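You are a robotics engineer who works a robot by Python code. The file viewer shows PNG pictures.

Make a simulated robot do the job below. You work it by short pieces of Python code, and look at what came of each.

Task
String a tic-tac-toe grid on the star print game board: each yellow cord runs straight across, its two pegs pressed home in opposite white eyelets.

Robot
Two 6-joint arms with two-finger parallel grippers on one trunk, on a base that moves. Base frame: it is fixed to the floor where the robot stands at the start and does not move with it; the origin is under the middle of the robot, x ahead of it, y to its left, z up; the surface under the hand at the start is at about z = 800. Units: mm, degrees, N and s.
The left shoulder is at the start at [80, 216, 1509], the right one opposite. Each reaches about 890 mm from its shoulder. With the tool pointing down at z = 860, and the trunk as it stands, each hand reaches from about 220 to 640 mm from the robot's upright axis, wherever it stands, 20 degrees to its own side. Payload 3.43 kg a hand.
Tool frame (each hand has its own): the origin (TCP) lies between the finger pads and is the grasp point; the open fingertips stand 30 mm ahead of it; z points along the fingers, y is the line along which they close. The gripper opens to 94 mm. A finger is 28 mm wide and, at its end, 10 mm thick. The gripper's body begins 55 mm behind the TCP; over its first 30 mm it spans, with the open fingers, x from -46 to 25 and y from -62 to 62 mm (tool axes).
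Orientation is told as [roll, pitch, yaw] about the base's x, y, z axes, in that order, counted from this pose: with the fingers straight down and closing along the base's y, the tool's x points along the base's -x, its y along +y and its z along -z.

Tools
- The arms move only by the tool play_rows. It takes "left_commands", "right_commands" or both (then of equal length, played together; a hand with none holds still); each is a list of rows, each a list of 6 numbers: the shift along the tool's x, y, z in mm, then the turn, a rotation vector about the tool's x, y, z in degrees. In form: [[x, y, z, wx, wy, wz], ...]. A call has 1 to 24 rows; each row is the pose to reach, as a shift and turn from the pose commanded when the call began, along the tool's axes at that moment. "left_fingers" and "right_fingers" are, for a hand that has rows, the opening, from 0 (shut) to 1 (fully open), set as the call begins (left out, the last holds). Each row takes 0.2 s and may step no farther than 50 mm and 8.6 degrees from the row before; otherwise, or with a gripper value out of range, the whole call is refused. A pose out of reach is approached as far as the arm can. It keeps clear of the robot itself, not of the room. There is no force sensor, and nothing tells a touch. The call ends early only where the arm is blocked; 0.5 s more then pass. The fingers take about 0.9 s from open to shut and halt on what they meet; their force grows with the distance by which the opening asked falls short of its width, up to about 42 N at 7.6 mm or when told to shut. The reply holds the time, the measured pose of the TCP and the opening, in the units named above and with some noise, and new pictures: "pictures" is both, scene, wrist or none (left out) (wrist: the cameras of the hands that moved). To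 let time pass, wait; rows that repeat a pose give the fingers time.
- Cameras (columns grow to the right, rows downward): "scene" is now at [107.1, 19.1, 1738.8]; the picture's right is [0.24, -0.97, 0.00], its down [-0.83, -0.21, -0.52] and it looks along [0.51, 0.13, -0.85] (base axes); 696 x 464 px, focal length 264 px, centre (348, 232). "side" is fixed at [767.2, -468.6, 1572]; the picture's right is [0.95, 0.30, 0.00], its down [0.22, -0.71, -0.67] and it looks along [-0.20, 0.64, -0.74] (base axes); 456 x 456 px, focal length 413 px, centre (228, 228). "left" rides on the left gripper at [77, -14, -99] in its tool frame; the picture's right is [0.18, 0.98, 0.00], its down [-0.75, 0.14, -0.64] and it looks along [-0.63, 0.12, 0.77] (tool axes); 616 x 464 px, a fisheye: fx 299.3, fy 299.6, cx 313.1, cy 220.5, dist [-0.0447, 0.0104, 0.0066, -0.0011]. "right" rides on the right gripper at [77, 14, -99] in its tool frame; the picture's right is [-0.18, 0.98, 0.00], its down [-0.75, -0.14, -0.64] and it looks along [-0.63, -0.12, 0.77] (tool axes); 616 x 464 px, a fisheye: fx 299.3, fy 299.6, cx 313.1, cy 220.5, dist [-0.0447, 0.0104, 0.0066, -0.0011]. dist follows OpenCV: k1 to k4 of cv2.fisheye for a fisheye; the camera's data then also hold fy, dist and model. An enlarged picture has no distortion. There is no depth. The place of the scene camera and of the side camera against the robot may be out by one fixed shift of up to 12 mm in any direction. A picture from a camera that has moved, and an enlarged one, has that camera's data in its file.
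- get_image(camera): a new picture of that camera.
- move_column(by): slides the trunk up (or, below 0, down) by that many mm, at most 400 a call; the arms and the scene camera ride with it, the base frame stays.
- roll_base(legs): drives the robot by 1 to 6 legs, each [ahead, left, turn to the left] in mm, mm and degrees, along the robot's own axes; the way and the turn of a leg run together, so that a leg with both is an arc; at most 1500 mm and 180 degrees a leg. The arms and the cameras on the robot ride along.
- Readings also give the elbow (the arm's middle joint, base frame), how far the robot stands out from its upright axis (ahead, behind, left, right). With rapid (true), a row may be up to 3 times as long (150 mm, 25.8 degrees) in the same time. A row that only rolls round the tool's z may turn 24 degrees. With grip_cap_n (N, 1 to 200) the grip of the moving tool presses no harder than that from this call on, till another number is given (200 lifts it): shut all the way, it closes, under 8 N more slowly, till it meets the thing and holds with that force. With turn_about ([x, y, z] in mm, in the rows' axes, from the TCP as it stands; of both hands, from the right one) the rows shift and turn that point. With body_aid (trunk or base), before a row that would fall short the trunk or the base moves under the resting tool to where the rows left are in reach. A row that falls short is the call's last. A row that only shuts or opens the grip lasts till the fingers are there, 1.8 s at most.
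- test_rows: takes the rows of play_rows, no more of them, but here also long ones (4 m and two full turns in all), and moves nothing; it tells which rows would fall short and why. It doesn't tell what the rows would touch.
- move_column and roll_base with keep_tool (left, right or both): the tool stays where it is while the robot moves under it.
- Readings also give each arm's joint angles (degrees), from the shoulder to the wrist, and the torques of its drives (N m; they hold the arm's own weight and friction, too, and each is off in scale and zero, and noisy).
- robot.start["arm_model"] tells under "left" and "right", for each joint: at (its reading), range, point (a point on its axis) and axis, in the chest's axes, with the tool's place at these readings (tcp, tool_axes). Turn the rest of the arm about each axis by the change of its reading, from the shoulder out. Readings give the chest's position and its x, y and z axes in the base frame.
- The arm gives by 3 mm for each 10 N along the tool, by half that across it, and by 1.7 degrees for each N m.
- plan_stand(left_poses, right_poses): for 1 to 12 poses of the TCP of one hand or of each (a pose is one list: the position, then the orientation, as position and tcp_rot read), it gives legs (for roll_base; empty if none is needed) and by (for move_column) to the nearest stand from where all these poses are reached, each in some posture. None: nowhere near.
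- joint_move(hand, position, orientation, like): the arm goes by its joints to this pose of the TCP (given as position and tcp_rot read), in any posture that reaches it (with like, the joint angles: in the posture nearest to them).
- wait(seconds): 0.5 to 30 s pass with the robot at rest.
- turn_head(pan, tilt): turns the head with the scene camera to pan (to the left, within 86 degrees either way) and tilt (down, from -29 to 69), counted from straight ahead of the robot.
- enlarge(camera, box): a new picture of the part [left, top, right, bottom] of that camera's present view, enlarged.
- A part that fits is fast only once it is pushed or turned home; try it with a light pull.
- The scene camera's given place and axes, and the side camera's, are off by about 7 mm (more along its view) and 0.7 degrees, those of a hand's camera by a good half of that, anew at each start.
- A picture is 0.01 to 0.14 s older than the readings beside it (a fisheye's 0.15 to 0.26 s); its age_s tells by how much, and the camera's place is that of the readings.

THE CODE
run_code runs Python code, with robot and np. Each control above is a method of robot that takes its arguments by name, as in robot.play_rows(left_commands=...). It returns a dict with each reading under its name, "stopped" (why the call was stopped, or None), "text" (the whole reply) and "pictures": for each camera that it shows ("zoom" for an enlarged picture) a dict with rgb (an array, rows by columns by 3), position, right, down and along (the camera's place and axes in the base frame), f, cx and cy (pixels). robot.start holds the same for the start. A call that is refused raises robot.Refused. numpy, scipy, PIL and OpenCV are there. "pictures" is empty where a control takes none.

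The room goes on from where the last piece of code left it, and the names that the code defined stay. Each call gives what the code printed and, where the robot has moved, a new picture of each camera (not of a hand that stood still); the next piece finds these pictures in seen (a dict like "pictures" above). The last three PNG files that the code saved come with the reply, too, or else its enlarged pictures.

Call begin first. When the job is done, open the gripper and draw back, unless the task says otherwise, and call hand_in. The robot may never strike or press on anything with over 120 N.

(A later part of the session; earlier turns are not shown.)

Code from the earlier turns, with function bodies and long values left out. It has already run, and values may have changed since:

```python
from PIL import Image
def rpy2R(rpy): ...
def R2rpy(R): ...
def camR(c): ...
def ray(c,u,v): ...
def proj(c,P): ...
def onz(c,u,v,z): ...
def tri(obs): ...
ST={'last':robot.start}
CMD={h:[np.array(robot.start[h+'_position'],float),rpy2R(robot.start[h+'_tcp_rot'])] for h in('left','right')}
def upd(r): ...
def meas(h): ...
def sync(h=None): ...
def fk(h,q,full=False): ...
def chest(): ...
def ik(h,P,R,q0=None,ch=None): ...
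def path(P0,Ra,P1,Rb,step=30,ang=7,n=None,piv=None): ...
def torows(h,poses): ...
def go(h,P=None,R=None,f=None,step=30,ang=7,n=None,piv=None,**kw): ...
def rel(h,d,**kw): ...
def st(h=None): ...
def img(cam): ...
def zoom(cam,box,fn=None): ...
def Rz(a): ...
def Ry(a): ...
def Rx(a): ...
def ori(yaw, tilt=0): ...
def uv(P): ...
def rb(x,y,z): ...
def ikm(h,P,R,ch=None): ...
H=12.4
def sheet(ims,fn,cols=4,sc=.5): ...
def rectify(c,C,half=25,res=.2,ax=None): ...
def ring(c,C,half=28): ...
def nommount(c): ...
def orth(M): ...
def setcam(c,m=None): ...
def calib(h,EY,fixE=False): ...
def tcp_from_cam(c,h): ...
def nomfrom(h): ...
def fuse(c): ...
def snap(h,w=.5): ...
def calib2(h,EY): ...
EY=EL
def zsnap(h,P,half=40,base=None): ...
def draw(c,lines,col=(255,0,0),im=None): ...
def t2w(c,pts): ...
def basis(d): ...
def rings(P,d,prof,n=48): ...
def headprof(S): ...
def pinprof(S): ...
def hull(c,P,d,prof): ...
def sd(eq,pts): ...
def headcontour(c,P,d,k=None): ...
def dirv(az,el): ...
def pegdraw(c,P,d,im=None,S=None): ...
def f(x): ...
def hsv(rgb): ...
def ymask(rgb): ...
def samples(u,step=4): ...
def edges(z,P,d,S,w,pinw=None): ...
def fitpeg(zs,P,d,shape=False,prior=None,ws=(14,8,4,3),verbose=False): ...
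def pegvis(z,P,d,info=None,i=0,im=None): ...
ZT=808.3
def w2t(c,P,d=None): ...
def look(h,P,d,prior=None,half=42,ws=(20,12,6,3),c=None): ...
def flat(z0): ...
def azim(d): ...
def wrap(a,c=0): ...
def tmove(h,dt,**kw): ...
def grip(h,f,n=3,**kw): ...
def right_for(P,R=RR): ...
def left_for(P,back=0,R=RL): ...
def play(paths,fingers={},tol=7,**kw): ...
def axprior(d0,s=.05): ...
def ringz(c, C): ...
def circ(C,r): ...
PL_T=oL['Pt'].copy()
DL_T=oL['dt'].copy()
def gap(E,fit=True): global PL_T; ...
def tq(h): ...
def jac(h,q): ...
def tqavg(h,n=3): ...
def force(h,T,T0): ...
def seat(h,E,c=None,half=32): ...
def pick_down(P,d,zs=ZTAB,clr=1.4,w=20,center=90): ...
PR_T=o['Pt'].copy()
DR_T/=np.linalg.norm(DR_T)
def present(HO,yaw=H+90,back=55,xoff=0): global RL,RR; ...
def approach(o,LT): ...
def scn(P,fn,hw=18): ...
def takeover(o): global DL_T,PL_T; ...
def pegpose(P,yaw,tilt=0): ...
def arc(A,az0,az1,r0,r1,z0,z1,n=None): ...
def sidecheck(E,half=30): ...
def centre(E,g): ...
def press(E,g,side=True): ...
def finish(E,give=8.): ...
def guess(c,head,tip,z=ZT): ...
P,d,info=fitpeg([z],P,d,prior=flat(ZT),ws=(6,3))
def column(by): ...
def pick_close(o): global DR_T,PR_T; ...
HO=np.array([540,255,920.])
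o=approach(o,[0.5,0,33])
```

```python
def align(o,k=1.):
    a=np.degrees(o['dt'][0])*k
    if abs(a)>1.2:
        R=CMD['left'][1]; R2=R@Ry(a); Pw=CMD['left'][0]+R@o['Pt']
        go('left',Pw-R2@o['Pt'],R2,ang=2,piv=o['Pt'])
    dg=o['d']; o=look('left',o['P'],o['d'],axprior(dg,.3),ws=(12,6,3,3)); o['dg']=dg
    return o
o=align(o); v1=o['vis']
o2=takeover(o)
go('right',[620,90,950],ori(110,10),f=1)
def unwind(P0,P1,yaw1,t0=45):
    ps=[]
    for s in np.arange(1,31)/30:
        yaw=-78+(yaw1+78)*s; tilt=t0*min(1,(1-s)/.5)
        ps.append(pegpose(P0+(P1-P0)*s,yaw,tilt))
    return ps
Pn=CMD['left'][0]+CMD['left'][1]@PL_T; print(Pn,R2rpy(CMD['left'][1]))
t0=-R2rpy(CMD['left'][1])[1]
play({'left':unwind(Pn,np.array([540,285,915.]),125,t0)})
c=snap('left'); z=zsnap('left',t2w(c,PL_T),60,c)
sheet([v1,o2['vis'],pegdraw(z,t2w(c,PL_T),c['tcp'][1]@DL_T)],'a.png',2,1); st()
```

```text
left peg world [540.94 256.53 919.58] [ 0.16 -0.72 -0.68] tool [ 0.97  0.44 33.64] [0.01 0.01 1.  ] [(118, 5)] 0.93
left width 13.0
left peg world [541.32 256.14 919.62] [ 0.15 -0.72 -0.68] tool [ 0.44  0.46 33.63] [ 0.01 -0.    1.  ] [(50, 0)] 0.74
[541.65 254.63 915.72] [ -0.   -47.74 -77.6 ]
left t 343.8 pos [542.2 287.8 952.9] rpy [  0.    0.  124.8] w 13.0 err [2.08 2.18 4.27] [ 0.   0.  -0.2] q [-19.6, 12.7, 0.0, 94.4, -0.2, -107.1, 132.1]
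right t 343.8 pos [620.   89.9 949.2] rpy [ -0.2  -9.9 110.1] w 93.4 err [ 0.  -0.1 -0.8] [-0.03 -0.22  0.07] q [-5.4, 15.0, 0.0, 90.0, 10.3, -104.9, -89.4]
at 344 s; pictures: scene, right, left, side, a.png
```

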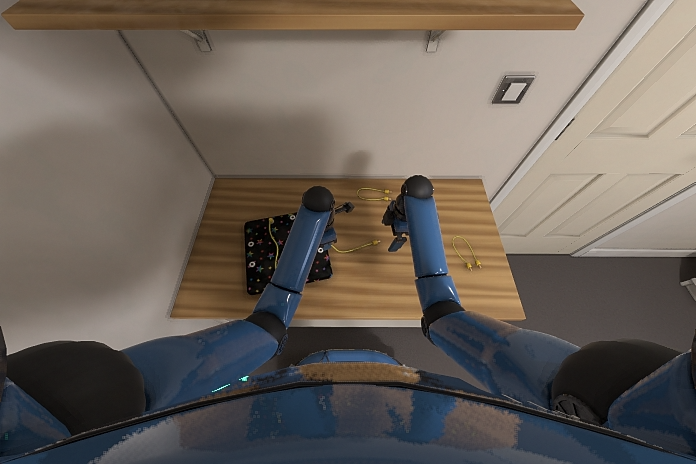

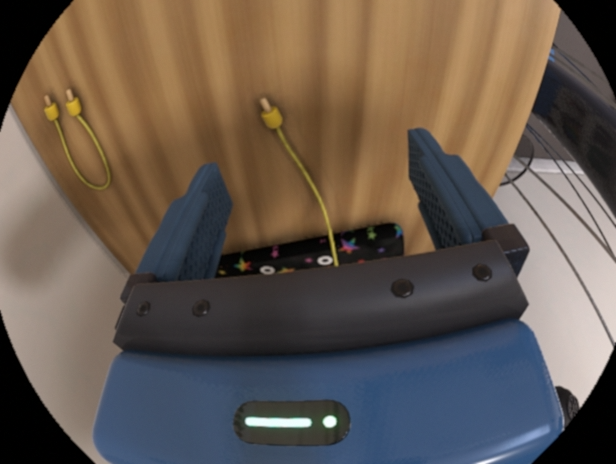

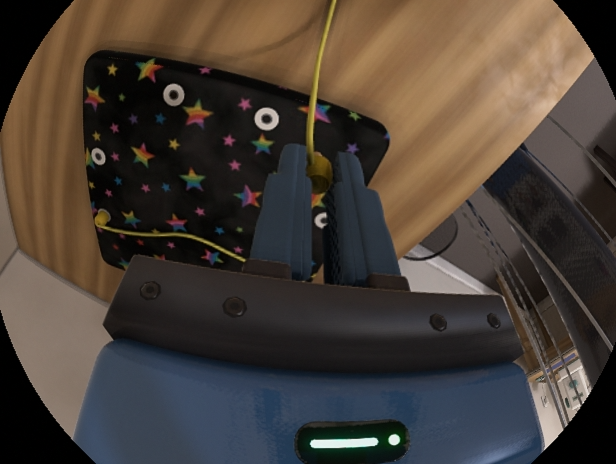

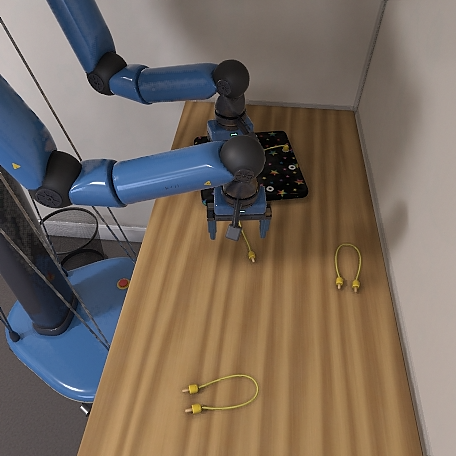

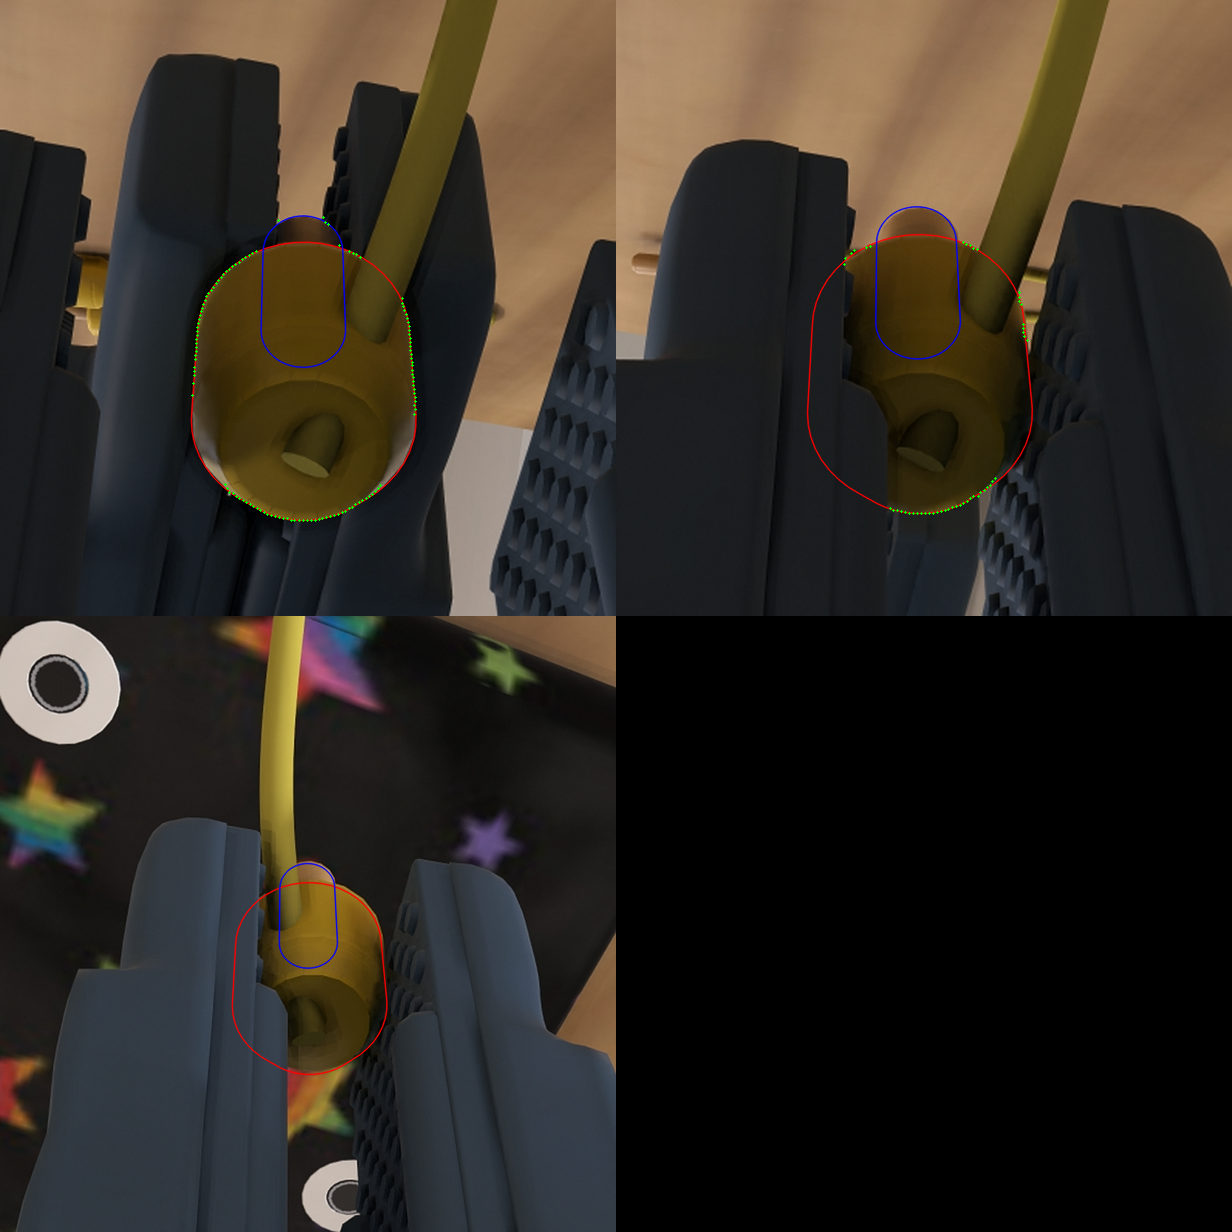

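```python
def refit():
    global PL_T,DL_T
    c=snap('left'); R=c['tcp'][1]; Pt=PL_T.copy(); dt=DL_T.copy()
    o2=look('left',t2w(c,Pt),R@dt,lambda P,d:list((d-R@dt)/.03*3)+[(w2t(c,P)[2]-Pt[2])/.5*3],ws=(8,5,3),c=c)
    PL_T=o2['Pt'].copy(); DL_T=o2['dt'].copy(); return o2
def cmdoff(h): return meas(h)[0]-CMD[h][0]
E=EY['N1']
go('left',*pegpose(E+dirv(125,0)*15+[0,0,13+35],125),step=15)
go('left',*pegpose(E+[0,0,13+14]-cmdoff('left'),125),step=8)
o2=refit(); g,im,z=gap(E)
g,im2=centre(E,g)
sheet([o2['vis'],im,im2],'a.png',2,1); st('left')
```

```text
left peg world [455.93 356.08 854.44] [ 0.01 -0.   -1.  ] tool [ 0.78  0.53 33.63] [ 0.01 -0.    1.  ] [(71, 21)] 0.98
tip-hole [ 1.11 -1.56 13.73] r 9.52 60 hole [454.87 357.63 827.76]
tip-hole [-0.05 -0.48  8.17] r 9.55 58 hole [454.8  355.15 827.76]
tip-hole [ 0.29 -0.35  3.47] r 9.55 51 hole [454.35 356.19 827.76]
left t 352.0 pos [454.5 357.1 877.6] rpy [  0.    0.  124.8] w 13.0 err [0.21 1.01 4.13] [ 0.   0.  -0.2] q [-9.8, -2.4, 0.0, 99.2, -0.2, -96.8, 122.3]
at 352 s; pictures: scene, left, side, a.png
```

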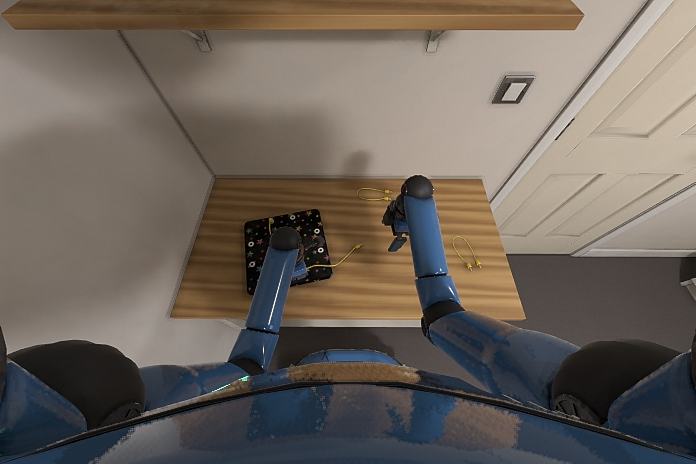

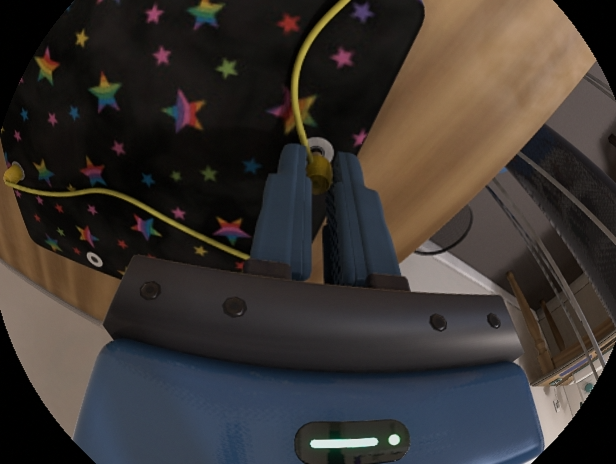

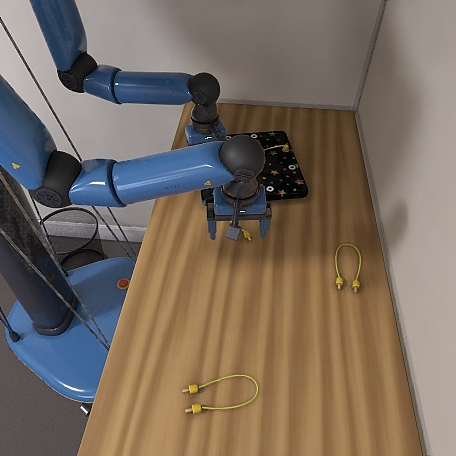

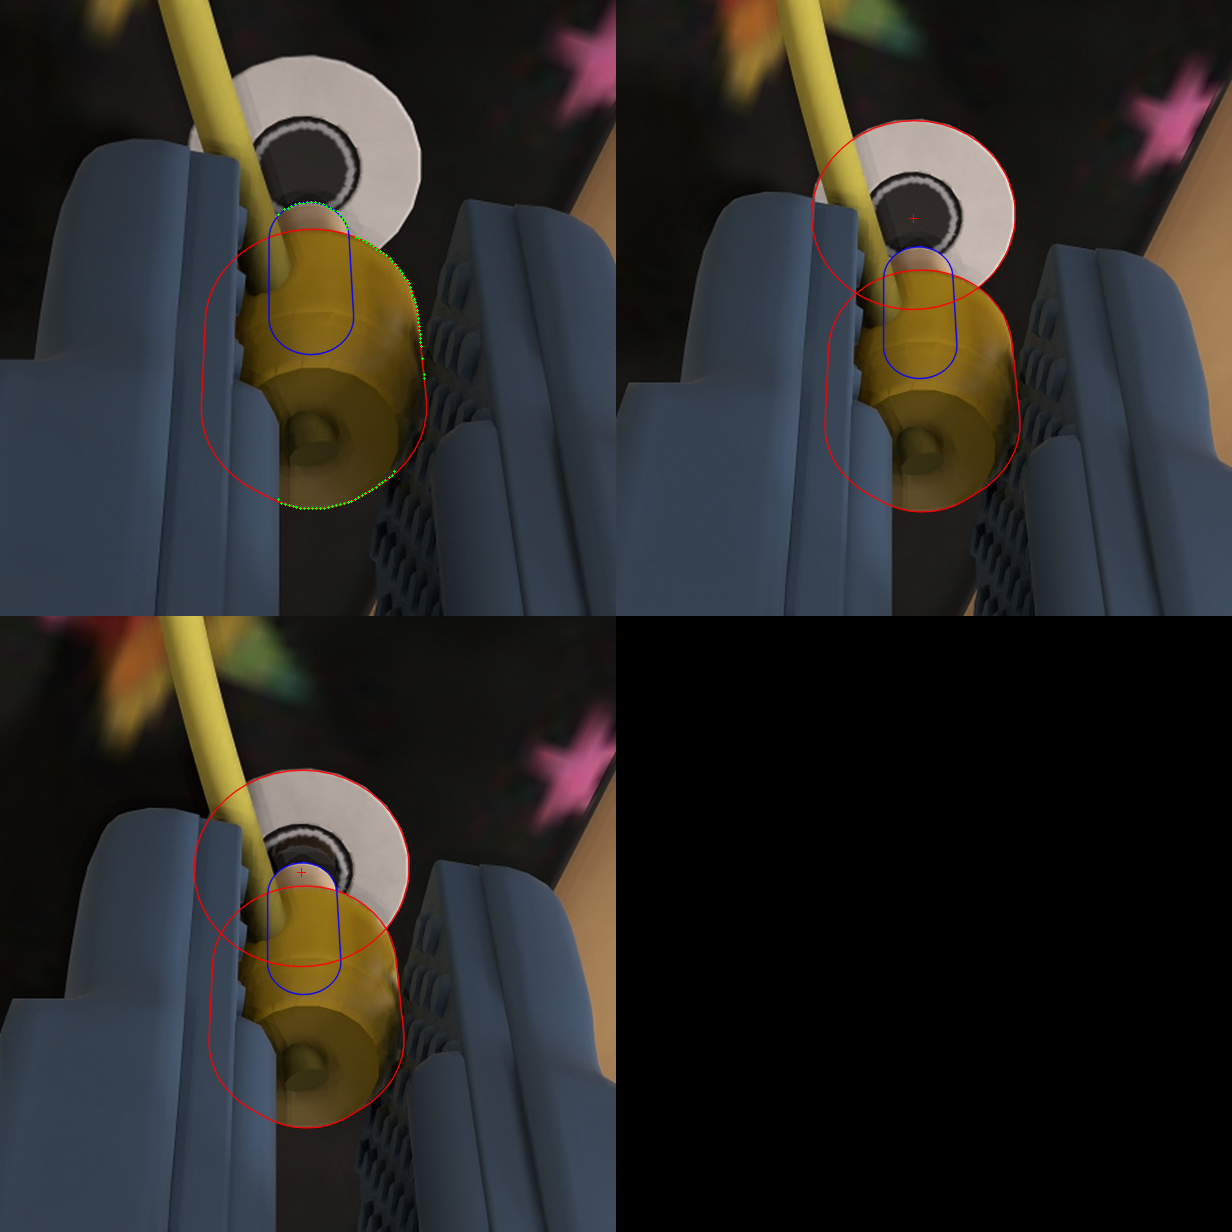

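```python
def finish(E,give=7.5,pull=1.2):
    z0=meas('left')[0][2]
    rel('left',[0,0,give],step=2.5,tol=17); Tn=tqavg('left',2); z1=meas('left')[0][2]
    rel('left',[0,0,pull],step=1,tol=17); F=force('left',tqavg('left',2),Tn); z2=meas('left')[0][2]
    print('  pull: z pressed/neutral/pulled',z0,z1,z2,'F',F)
    rel('left',[0,0,-give-pull],step=2,tol=17); print('  pressed again',meas('left')[0][2])
    rel('left',[0,0,give-.7],step=2.5,tol=17)
    grip('left',26/94,3)
    rel('left',[0,0,25],step=8)
    grip('left',45/94,2)
    return seat('left',E)
over,ims=press(E,g,side=False); print(over)
g2,im3,z=gap(E)
if over is not None:
    oL=finish(E); sheet([im3,oL['vis']],'a.png',2,1)
```

```text
cmd depth 4.0 above seat 7.9 give -0.8 F [ 0.68 -0.64 -0.17]
  cmd depth 8.0 above seat 5.5 give 0.8 F [1.83 0.56 2.85]
  cmd depth 12.0 above seat 3.4 give 2.7 F [1.41 0.27 3.71]
  cmd depth 15.0 above seat 0.7 give 3.0 F [ 0.25 -1.23  9.07]
  cmd depth 18.0 above seat 0.3 give 5.6 F [-0.43 -0.96 14.94]
  cmd depth 20.5 above seat 0.6 give 8.4 F [-1.09 -0.77 17.04]
7.5
tip-hole [  0.87  -0.59 -12.29] r 9.53 25 hole [454.7  356.33 827.76]
  pull: z pressed/neutral/pulled 862.0 862.0 862.0 F [ 2.58 -0.14 -2.5 ]
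  pressed again 861.9
left peg world [456.22 355.77 829.7 ] [-0.02  0.01 -1.  ] tool [ 1.28  0.47 55.  ] [-0.02  0.    1.  ] [(167, 0)] 0.99
  ring [455.47 356.37 827.76] 9.56 67  head-ring [ 0.75 -0.59  1.94]
  height if centred 0.01
at 375 s; pictures: scene, left, side, a.png
```

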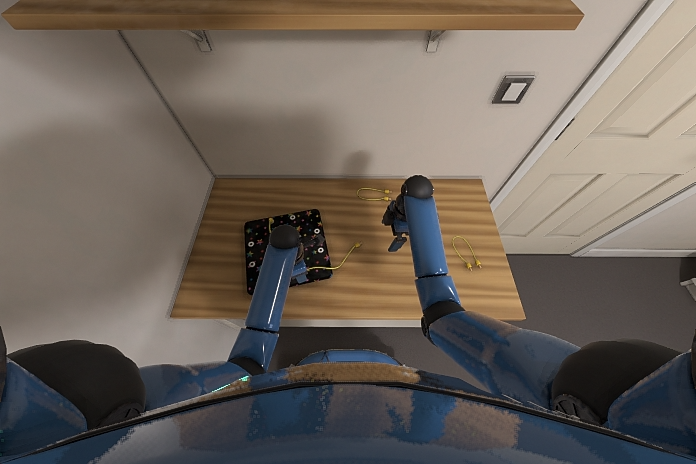

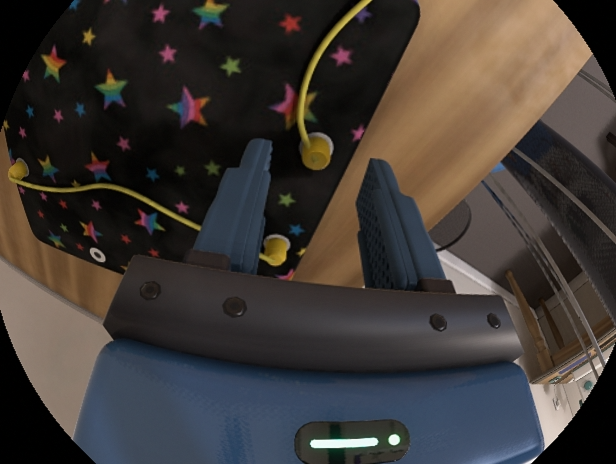

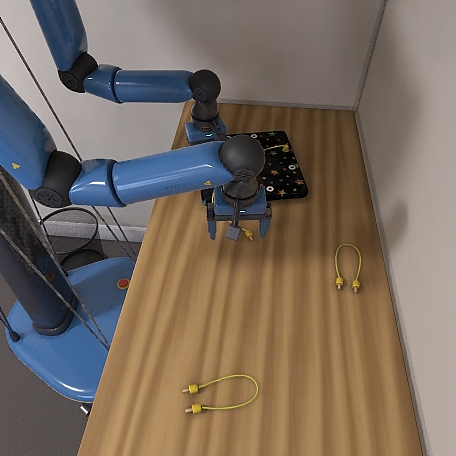

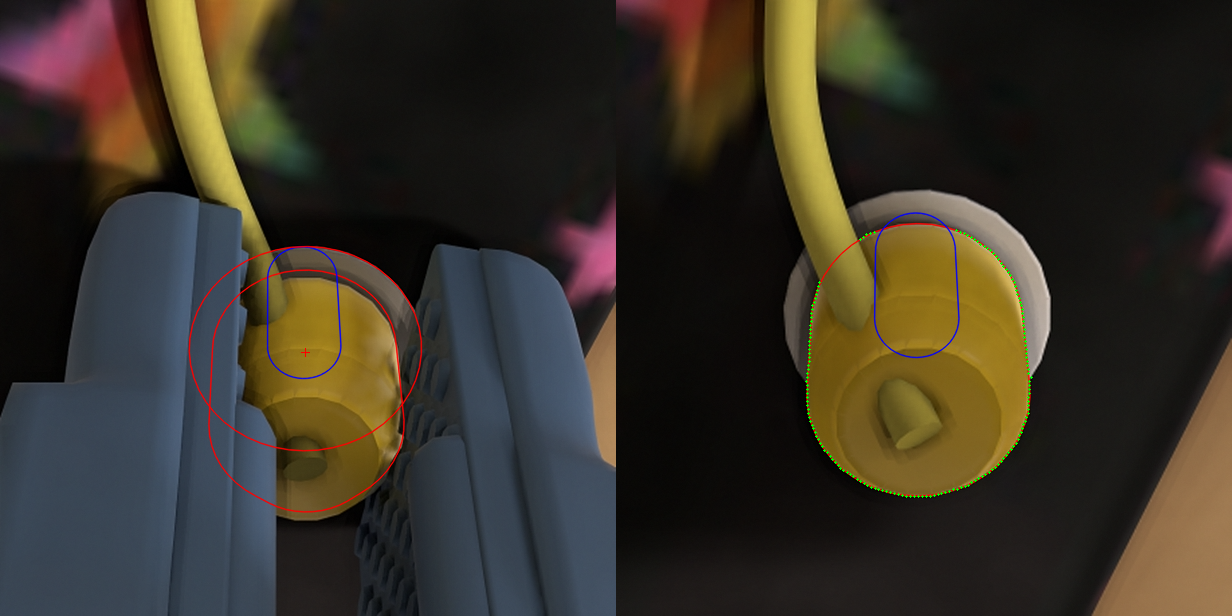

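```python
def left_wait():
    rel('left',[0,0,50],step=25)
    go('left',[480,440,945],ori(20),ang=8)
    go('left',[490,440,965],ori(H-90,25),ang=8)
left_wait()
cs=img('scene'); Pg=onz(cs,357,246,808); print(Pg)
go('right',[Pg[0]+10,Pg[1]-10,880],ori(125),f=60/94)
c=snap('right'); z=zsnap('right',Pg,55,c); Image.fromarray(z['rgb']).save('a.png')
```

```text
[622.47 198.64 808.  ]
at 384 s; pictures: scene, right, left, side, a.png
```

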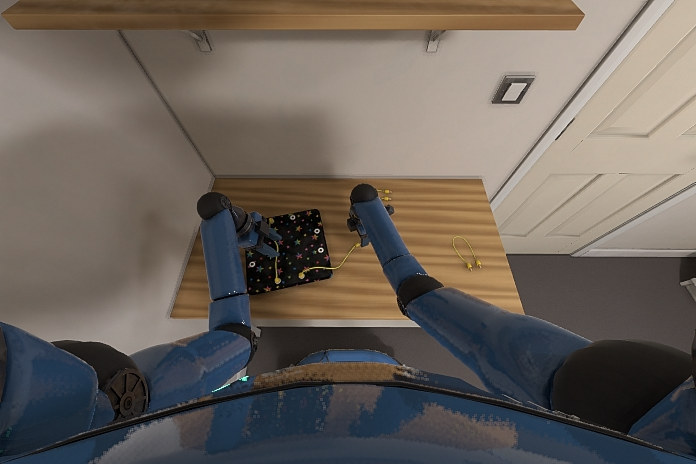

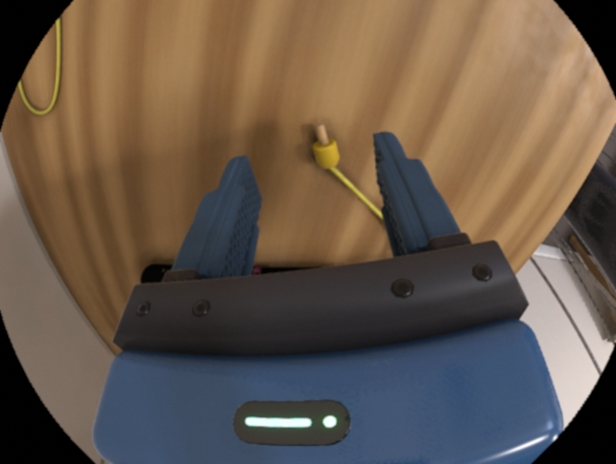

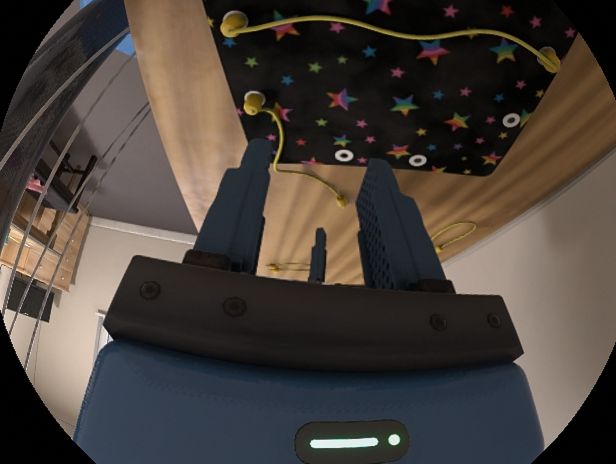

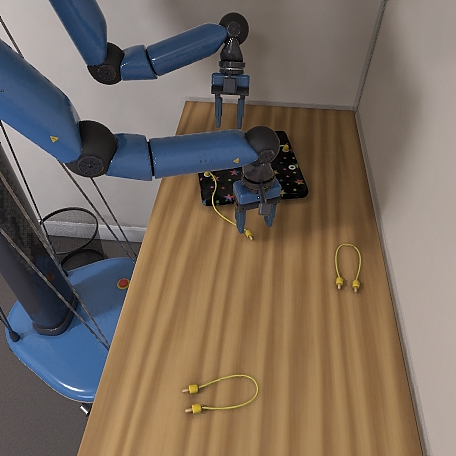

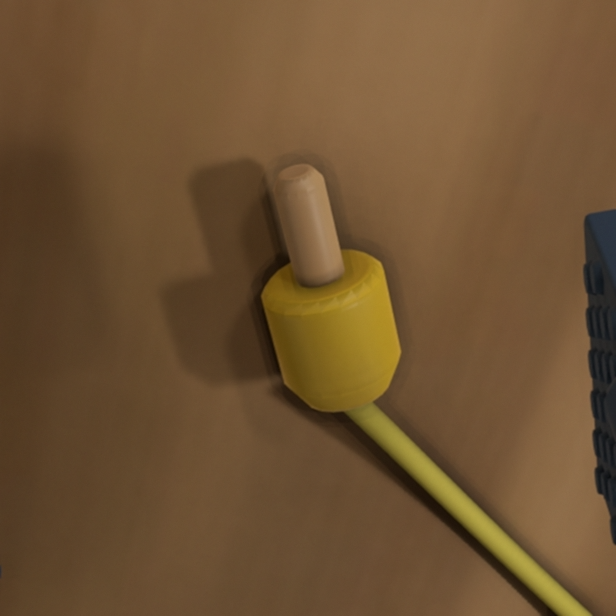

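```python
def fit_from(z,base,tip,z0=ZT):
    P0=onz(z,*base,z0); T_=onz(z,*tip,z0); d0=(T_-P0)/np.linalg.norm(T_-P0)
    P,d,info=fitpeg([z],P0,d0,ws=(20,12,6,3)); print('fit',P,d,info['n'],info['inl']); return P,d
P,d=fit_from(z,(320,270),(298,175))
P[2]=ZT; d[2]=0; d/=np.linalg.norm(d)
o=pick_down(P,d); o2=pick_close(o); v1=o2['vis']
HO=np.array([510,200,912.])
o=present(HO,back=45,xoff=0); sheet([v1,o['vis']],'a.png',2,1); st(); scn(HO,'b.png',40);
```

```text
fit [623.92 191.53 808.45] [ 0.62 -0.78 -0.01] [(99, 50)] 1.0
phi -0.0 yaw 128.7 tgt [-15.3   0.   24. ]
right peg world [624.22 190.95 808.32] [ 0.62 -0.78 -0.  ] tool [-15.84   0.33  44.51] [1.   0.   0.01] [(90, 72)] 0.96
right peg world [623.4  191.46 808.2 ] [ 0.63 -0.78 -0.  ] tool [-15.13   0.01  29.11] [ 1. -0.  0.] [(74, 51)] 0.82
right peg world [624.02 192.52 808.56] [ 0.62 -0.78 -0.01] tool [-16.27   0.5   25.58] [1.   0.   0.01] [(75, 57)] 0.6
right peg world [624.32 192.11 809.3 ] [ 0.63 -0.78 -0.01] tool [-15.77   0.44  24.74] [ 1.   -0.    0.01] [(73, 59)] 0.74
right width 4.5
right width 4.5
expected [509.73 200.03 910.23] [ 0.16 -0.69 -0.7 ]
left peg world [510.17 201.17 910.51] [ 0.15 -0.7  -0.7 ] tool [ 2.39 -0.43 80.97] [-0.01  0.    1.  ] [(113, 0)] 0.89
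left t 399.1 pos [499.2 255.6 969.2] rpy [ -0.2 -45.1 -77.7] w 40.2 err [1.04 1.73 2.05] [-0.13  0.12 -0.24] q [-3.4, 0.5, 0.0, 101.7, 45.3, -96.3, -78.9]
right t 399.1 pos [515.2 172.6 917.7] rpy [ -0.3 -43.8 102.7] w 4.5 err [-0.93  0.48 -1.07] [-0.29 -0.29  0.09] q [-6.1, 0.3, 0.0, 93.3, 43.6, -88.1, -83.4]
at 399 s; pictures: scene, right, left, side, a.png, b.png
```

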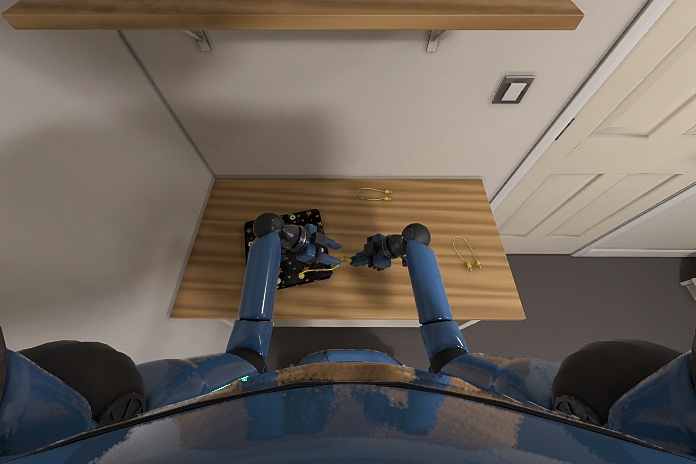

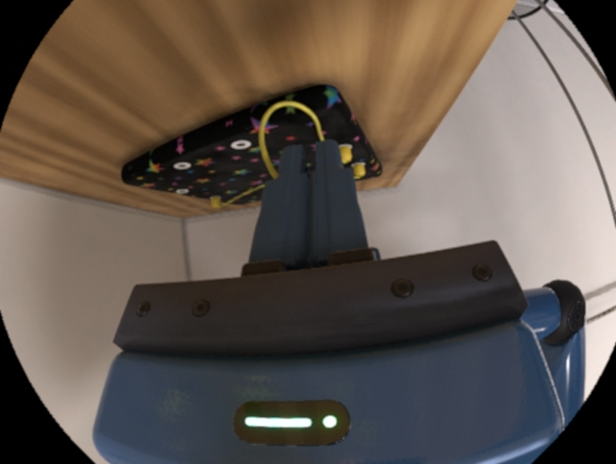

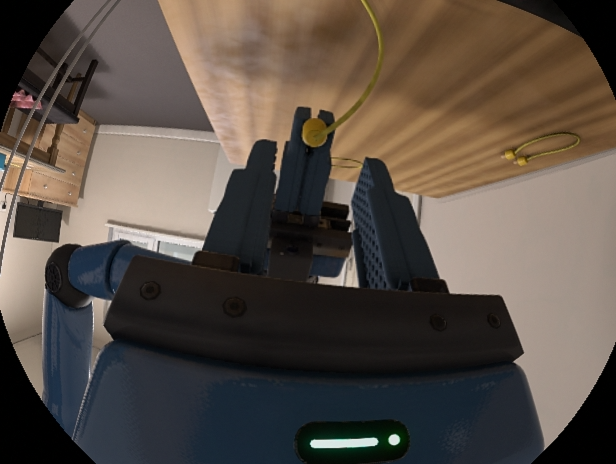

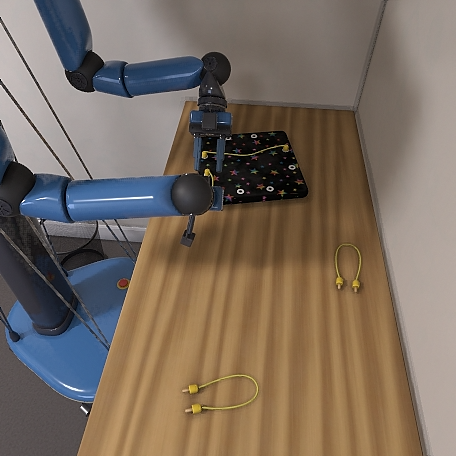

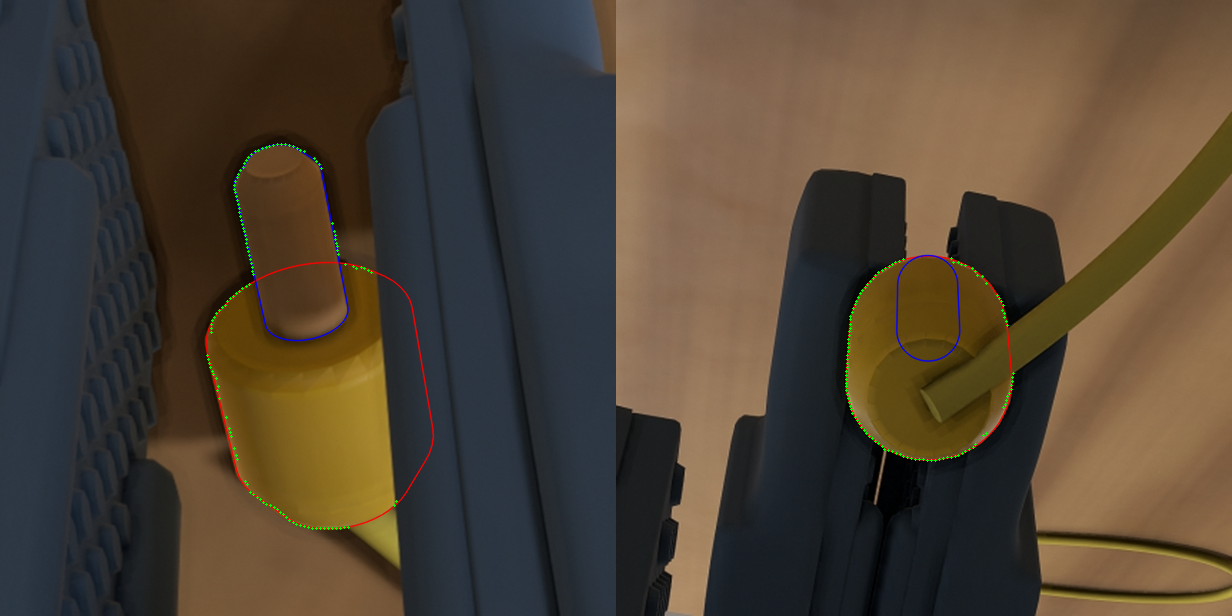

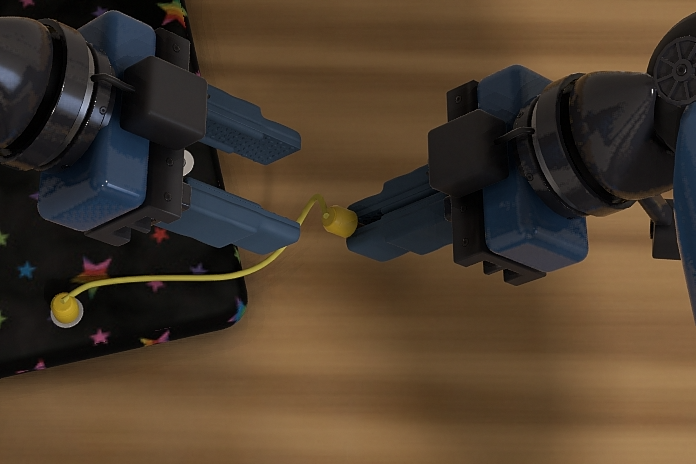

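```python
def both(dv,step=10):
    dv=np.array(dv,float)
    return play({h:path(*CMD[h],CMD[h][0]+dv,CMD[h][1],step) for h in CMD})
dv=np.array([22,-32,8.]); both(dv); HO=HO+dv
dg=o['dg']; o=look('left',o['P']+dv,o['d'],axprior(dg,.15),ws=(20,12,6,3)); o['dg']=dg
Image.fromarray(o['vis']).save('a.png'); scn(HO+[0,50,0],'b.png',45);
```

```text
left peg world [531.18 169.18 919.55] [ 0.16 -0.7  -0.7 ] tool [ 2.63 -0.57 80.38] [-0.01  0.    1.  ] [(115, 0)] 0.89
at 401 s; pictures: scene, right, left, side, a.png, b.png
```

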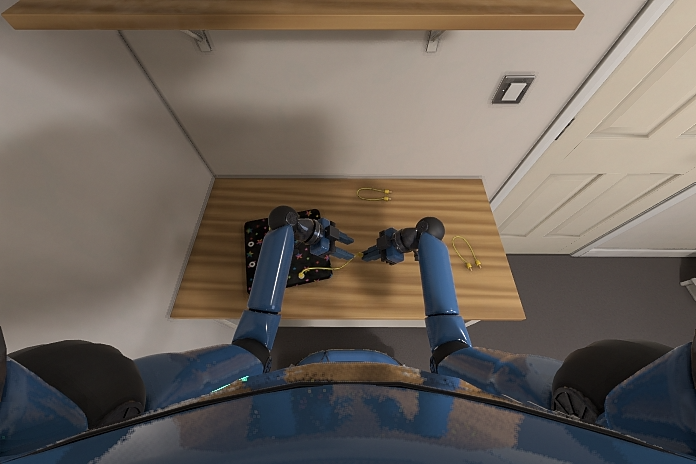

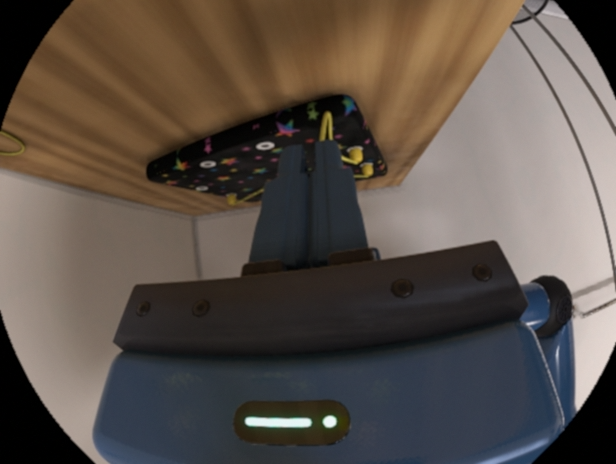

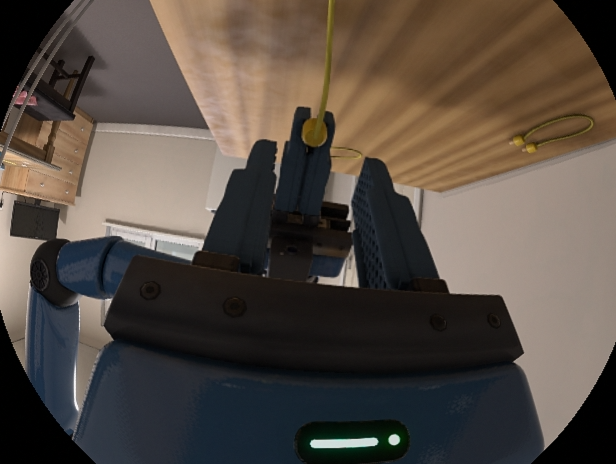

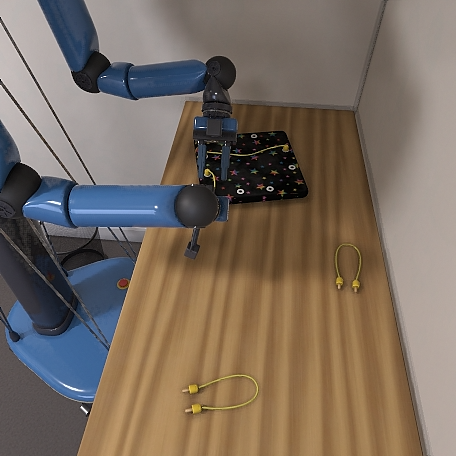

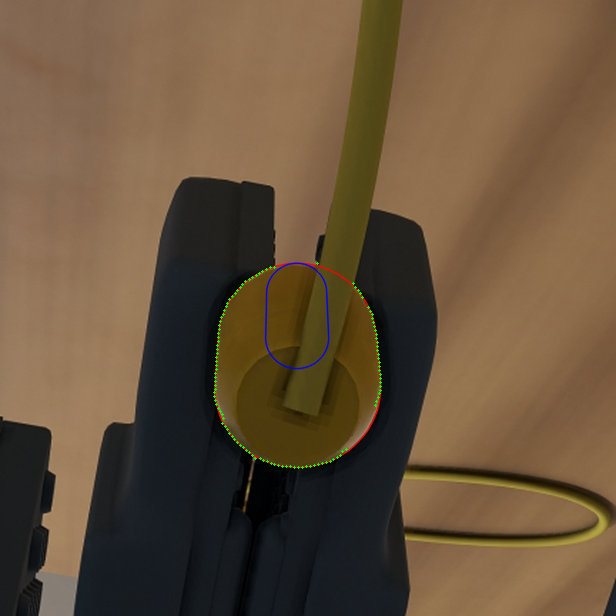

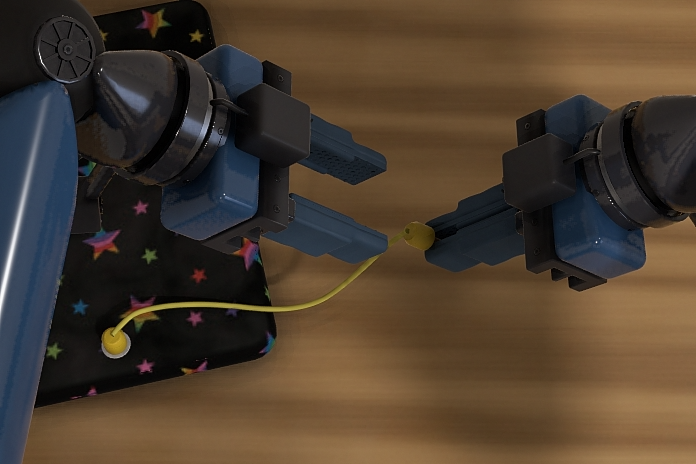

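```python
o=approach(o,[0.5,0,33]); o=align(o); Image.fromarray(o['vis']).save('a.png'); st(); scn(HO,'b.png');
```

```text
left peg world [532.11 169.02 918.8 ] [ 0.15 -0.7  -0.7 ] tool [ 1.01  1.27 45.04] [-0.01 -0.    1.  ] [(113, 7)] 0.87
left peg world [532.59 169.04 919.3 ] [ 0.15 -0.69 -0.71] tool [ 0.57 -0.17 32.83] [ 0. -0.  1.] [(94, 9)] 0.85
left peg world [532.51 169.31 919.33] [ 0.15 -0.7  -0.7 ] tool [ 0.75 -0.12 32.62] [-0.01 -0.    1.  ] [(94, 10)] 0.86
left t 404.4 pos [528.4 191.3 943.5] rpy [ -0.1 -45.  -77.6] w 32.3 err [0.49 1.44 4.17] [-0.02  0.07 -0.07] q [-13.7, 4.2, 0.0, 92.6, 43.7, -85.3, -75.4]
right t 404.4 pos [538.3 140.4 926.1] rpy [ -0.3 -43.9 102.8] w 4.5 err [ 0.17  0.28 -0.67] [-0.19 -0.26  0.19] q [-0.2, 2.3, 0.0, 92.5, 44.0, -93.1, -86.8]
at 404 s; pictures: scene, left, side, a.png, b.png
```

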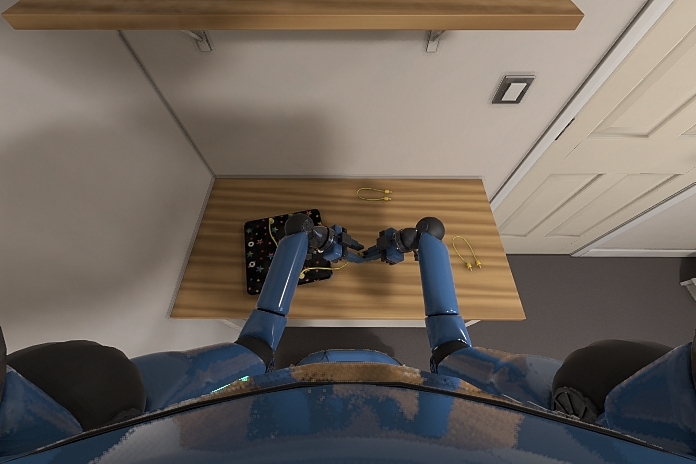

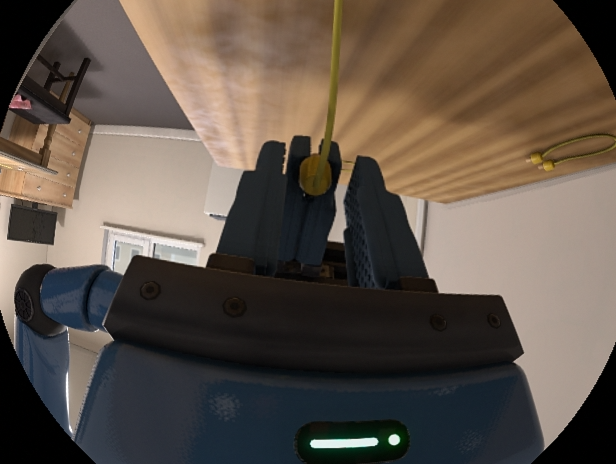

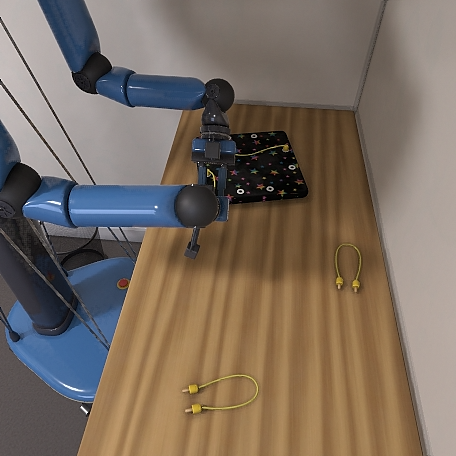

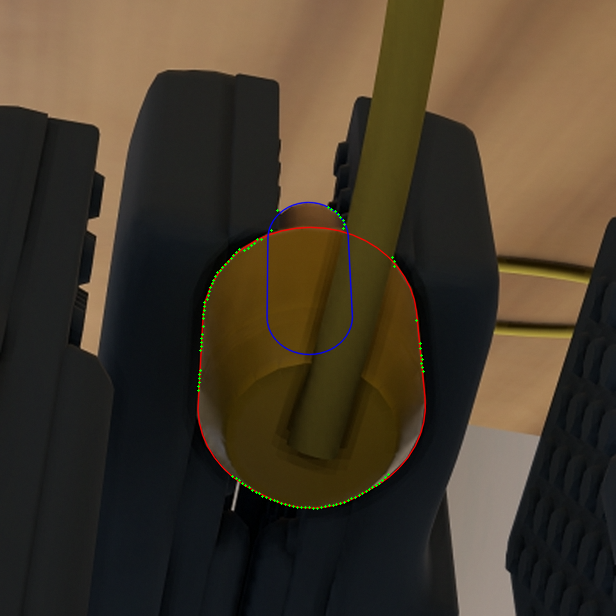

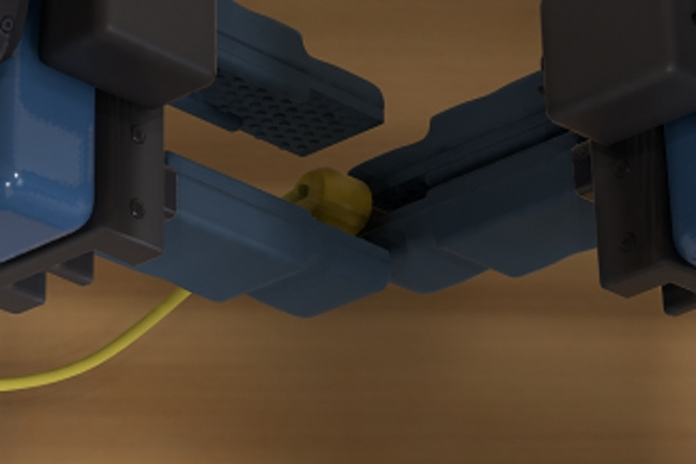

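```python
tmove('left',[0,0,-.9]); dg=o['dg']; o=look('left',o['P'],o['d'],axprior(dg,.15),ws=(12,6,3))
o2=takeover(o)
go('right',[590,0,950],ori(100,10),f=1)
A=EY['N1']; B=EY['F1']; az0=azim(HO-A); u=(B-A)/np.linalg.norm(B-A); yawB=azim(u)
go('left',*pegpose(np.r_[A[:2],0]+dirv(az0,0)*205+[0,0,890],az0),step=15,ang=5,piv=PL_T)
play({'left':arc(A,az0,yawB,205,220,890,865)})
go('left',*pegpose(B-u*8+[0,0,13+13]-cmdoff('left'),yawB),step=8)
rel('left',u*8,step=4)
o3=refit(); g,im,z=gap(B)
g,im2=centre(B,g)
sheet([o2['vis'],o3['vis'],im,im2],'a.png',2,1); st('left')
```

```text
left peg world [530.87 168.75 919.58] [ 0.15 -0.7  -0.7 ] tool [ 1.41 -0.35 32.83] [-0.01 -0.    1.  ] [(99, 9)] 0.91
left width 13.2
left peg world [532.38 169.77 918.23] [ 0.15 -0.69 -0.71] tool [ 0.91  0.48 32.83] [-0.  0.  1.] [(30, 3)] 0.85
left peg world [673.31 457.07 854.43] [ 0.01  0.01 -1.  ] tool [ 0.74  0.51 32.91] [-0.02  0.01  1.  ] [(77, 13)] 0.92
tip-hole [-0.01 -2.33 13.67] r 9.54 72 hole [673.48 459.56 827.76]
tip-hole [ 0.93 -0.17  8.03] r 9.56 62 hole [672.79 459.67 827.76]
tip-hole [-1.17  0.85  2.  ] r 9.5 43 hole [672.63 459.44 827.76]
tip-hole [ 0.1  -0.21  2.92] r 9.59 52 hole [672.98 459.35 827.76]
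left t 426.3 pos [674.8 459.2 877.1] rpy [ 0.  0. 25.] w 13.2 err [1.19 0.96 3.79] [ 0.    0.   -0.15] q [-0.5, 44.9, 0.0, 27.0, 0.0, -71.9, 13.2]
at 426 s; pictures: scene, right, left, side, a.png
```

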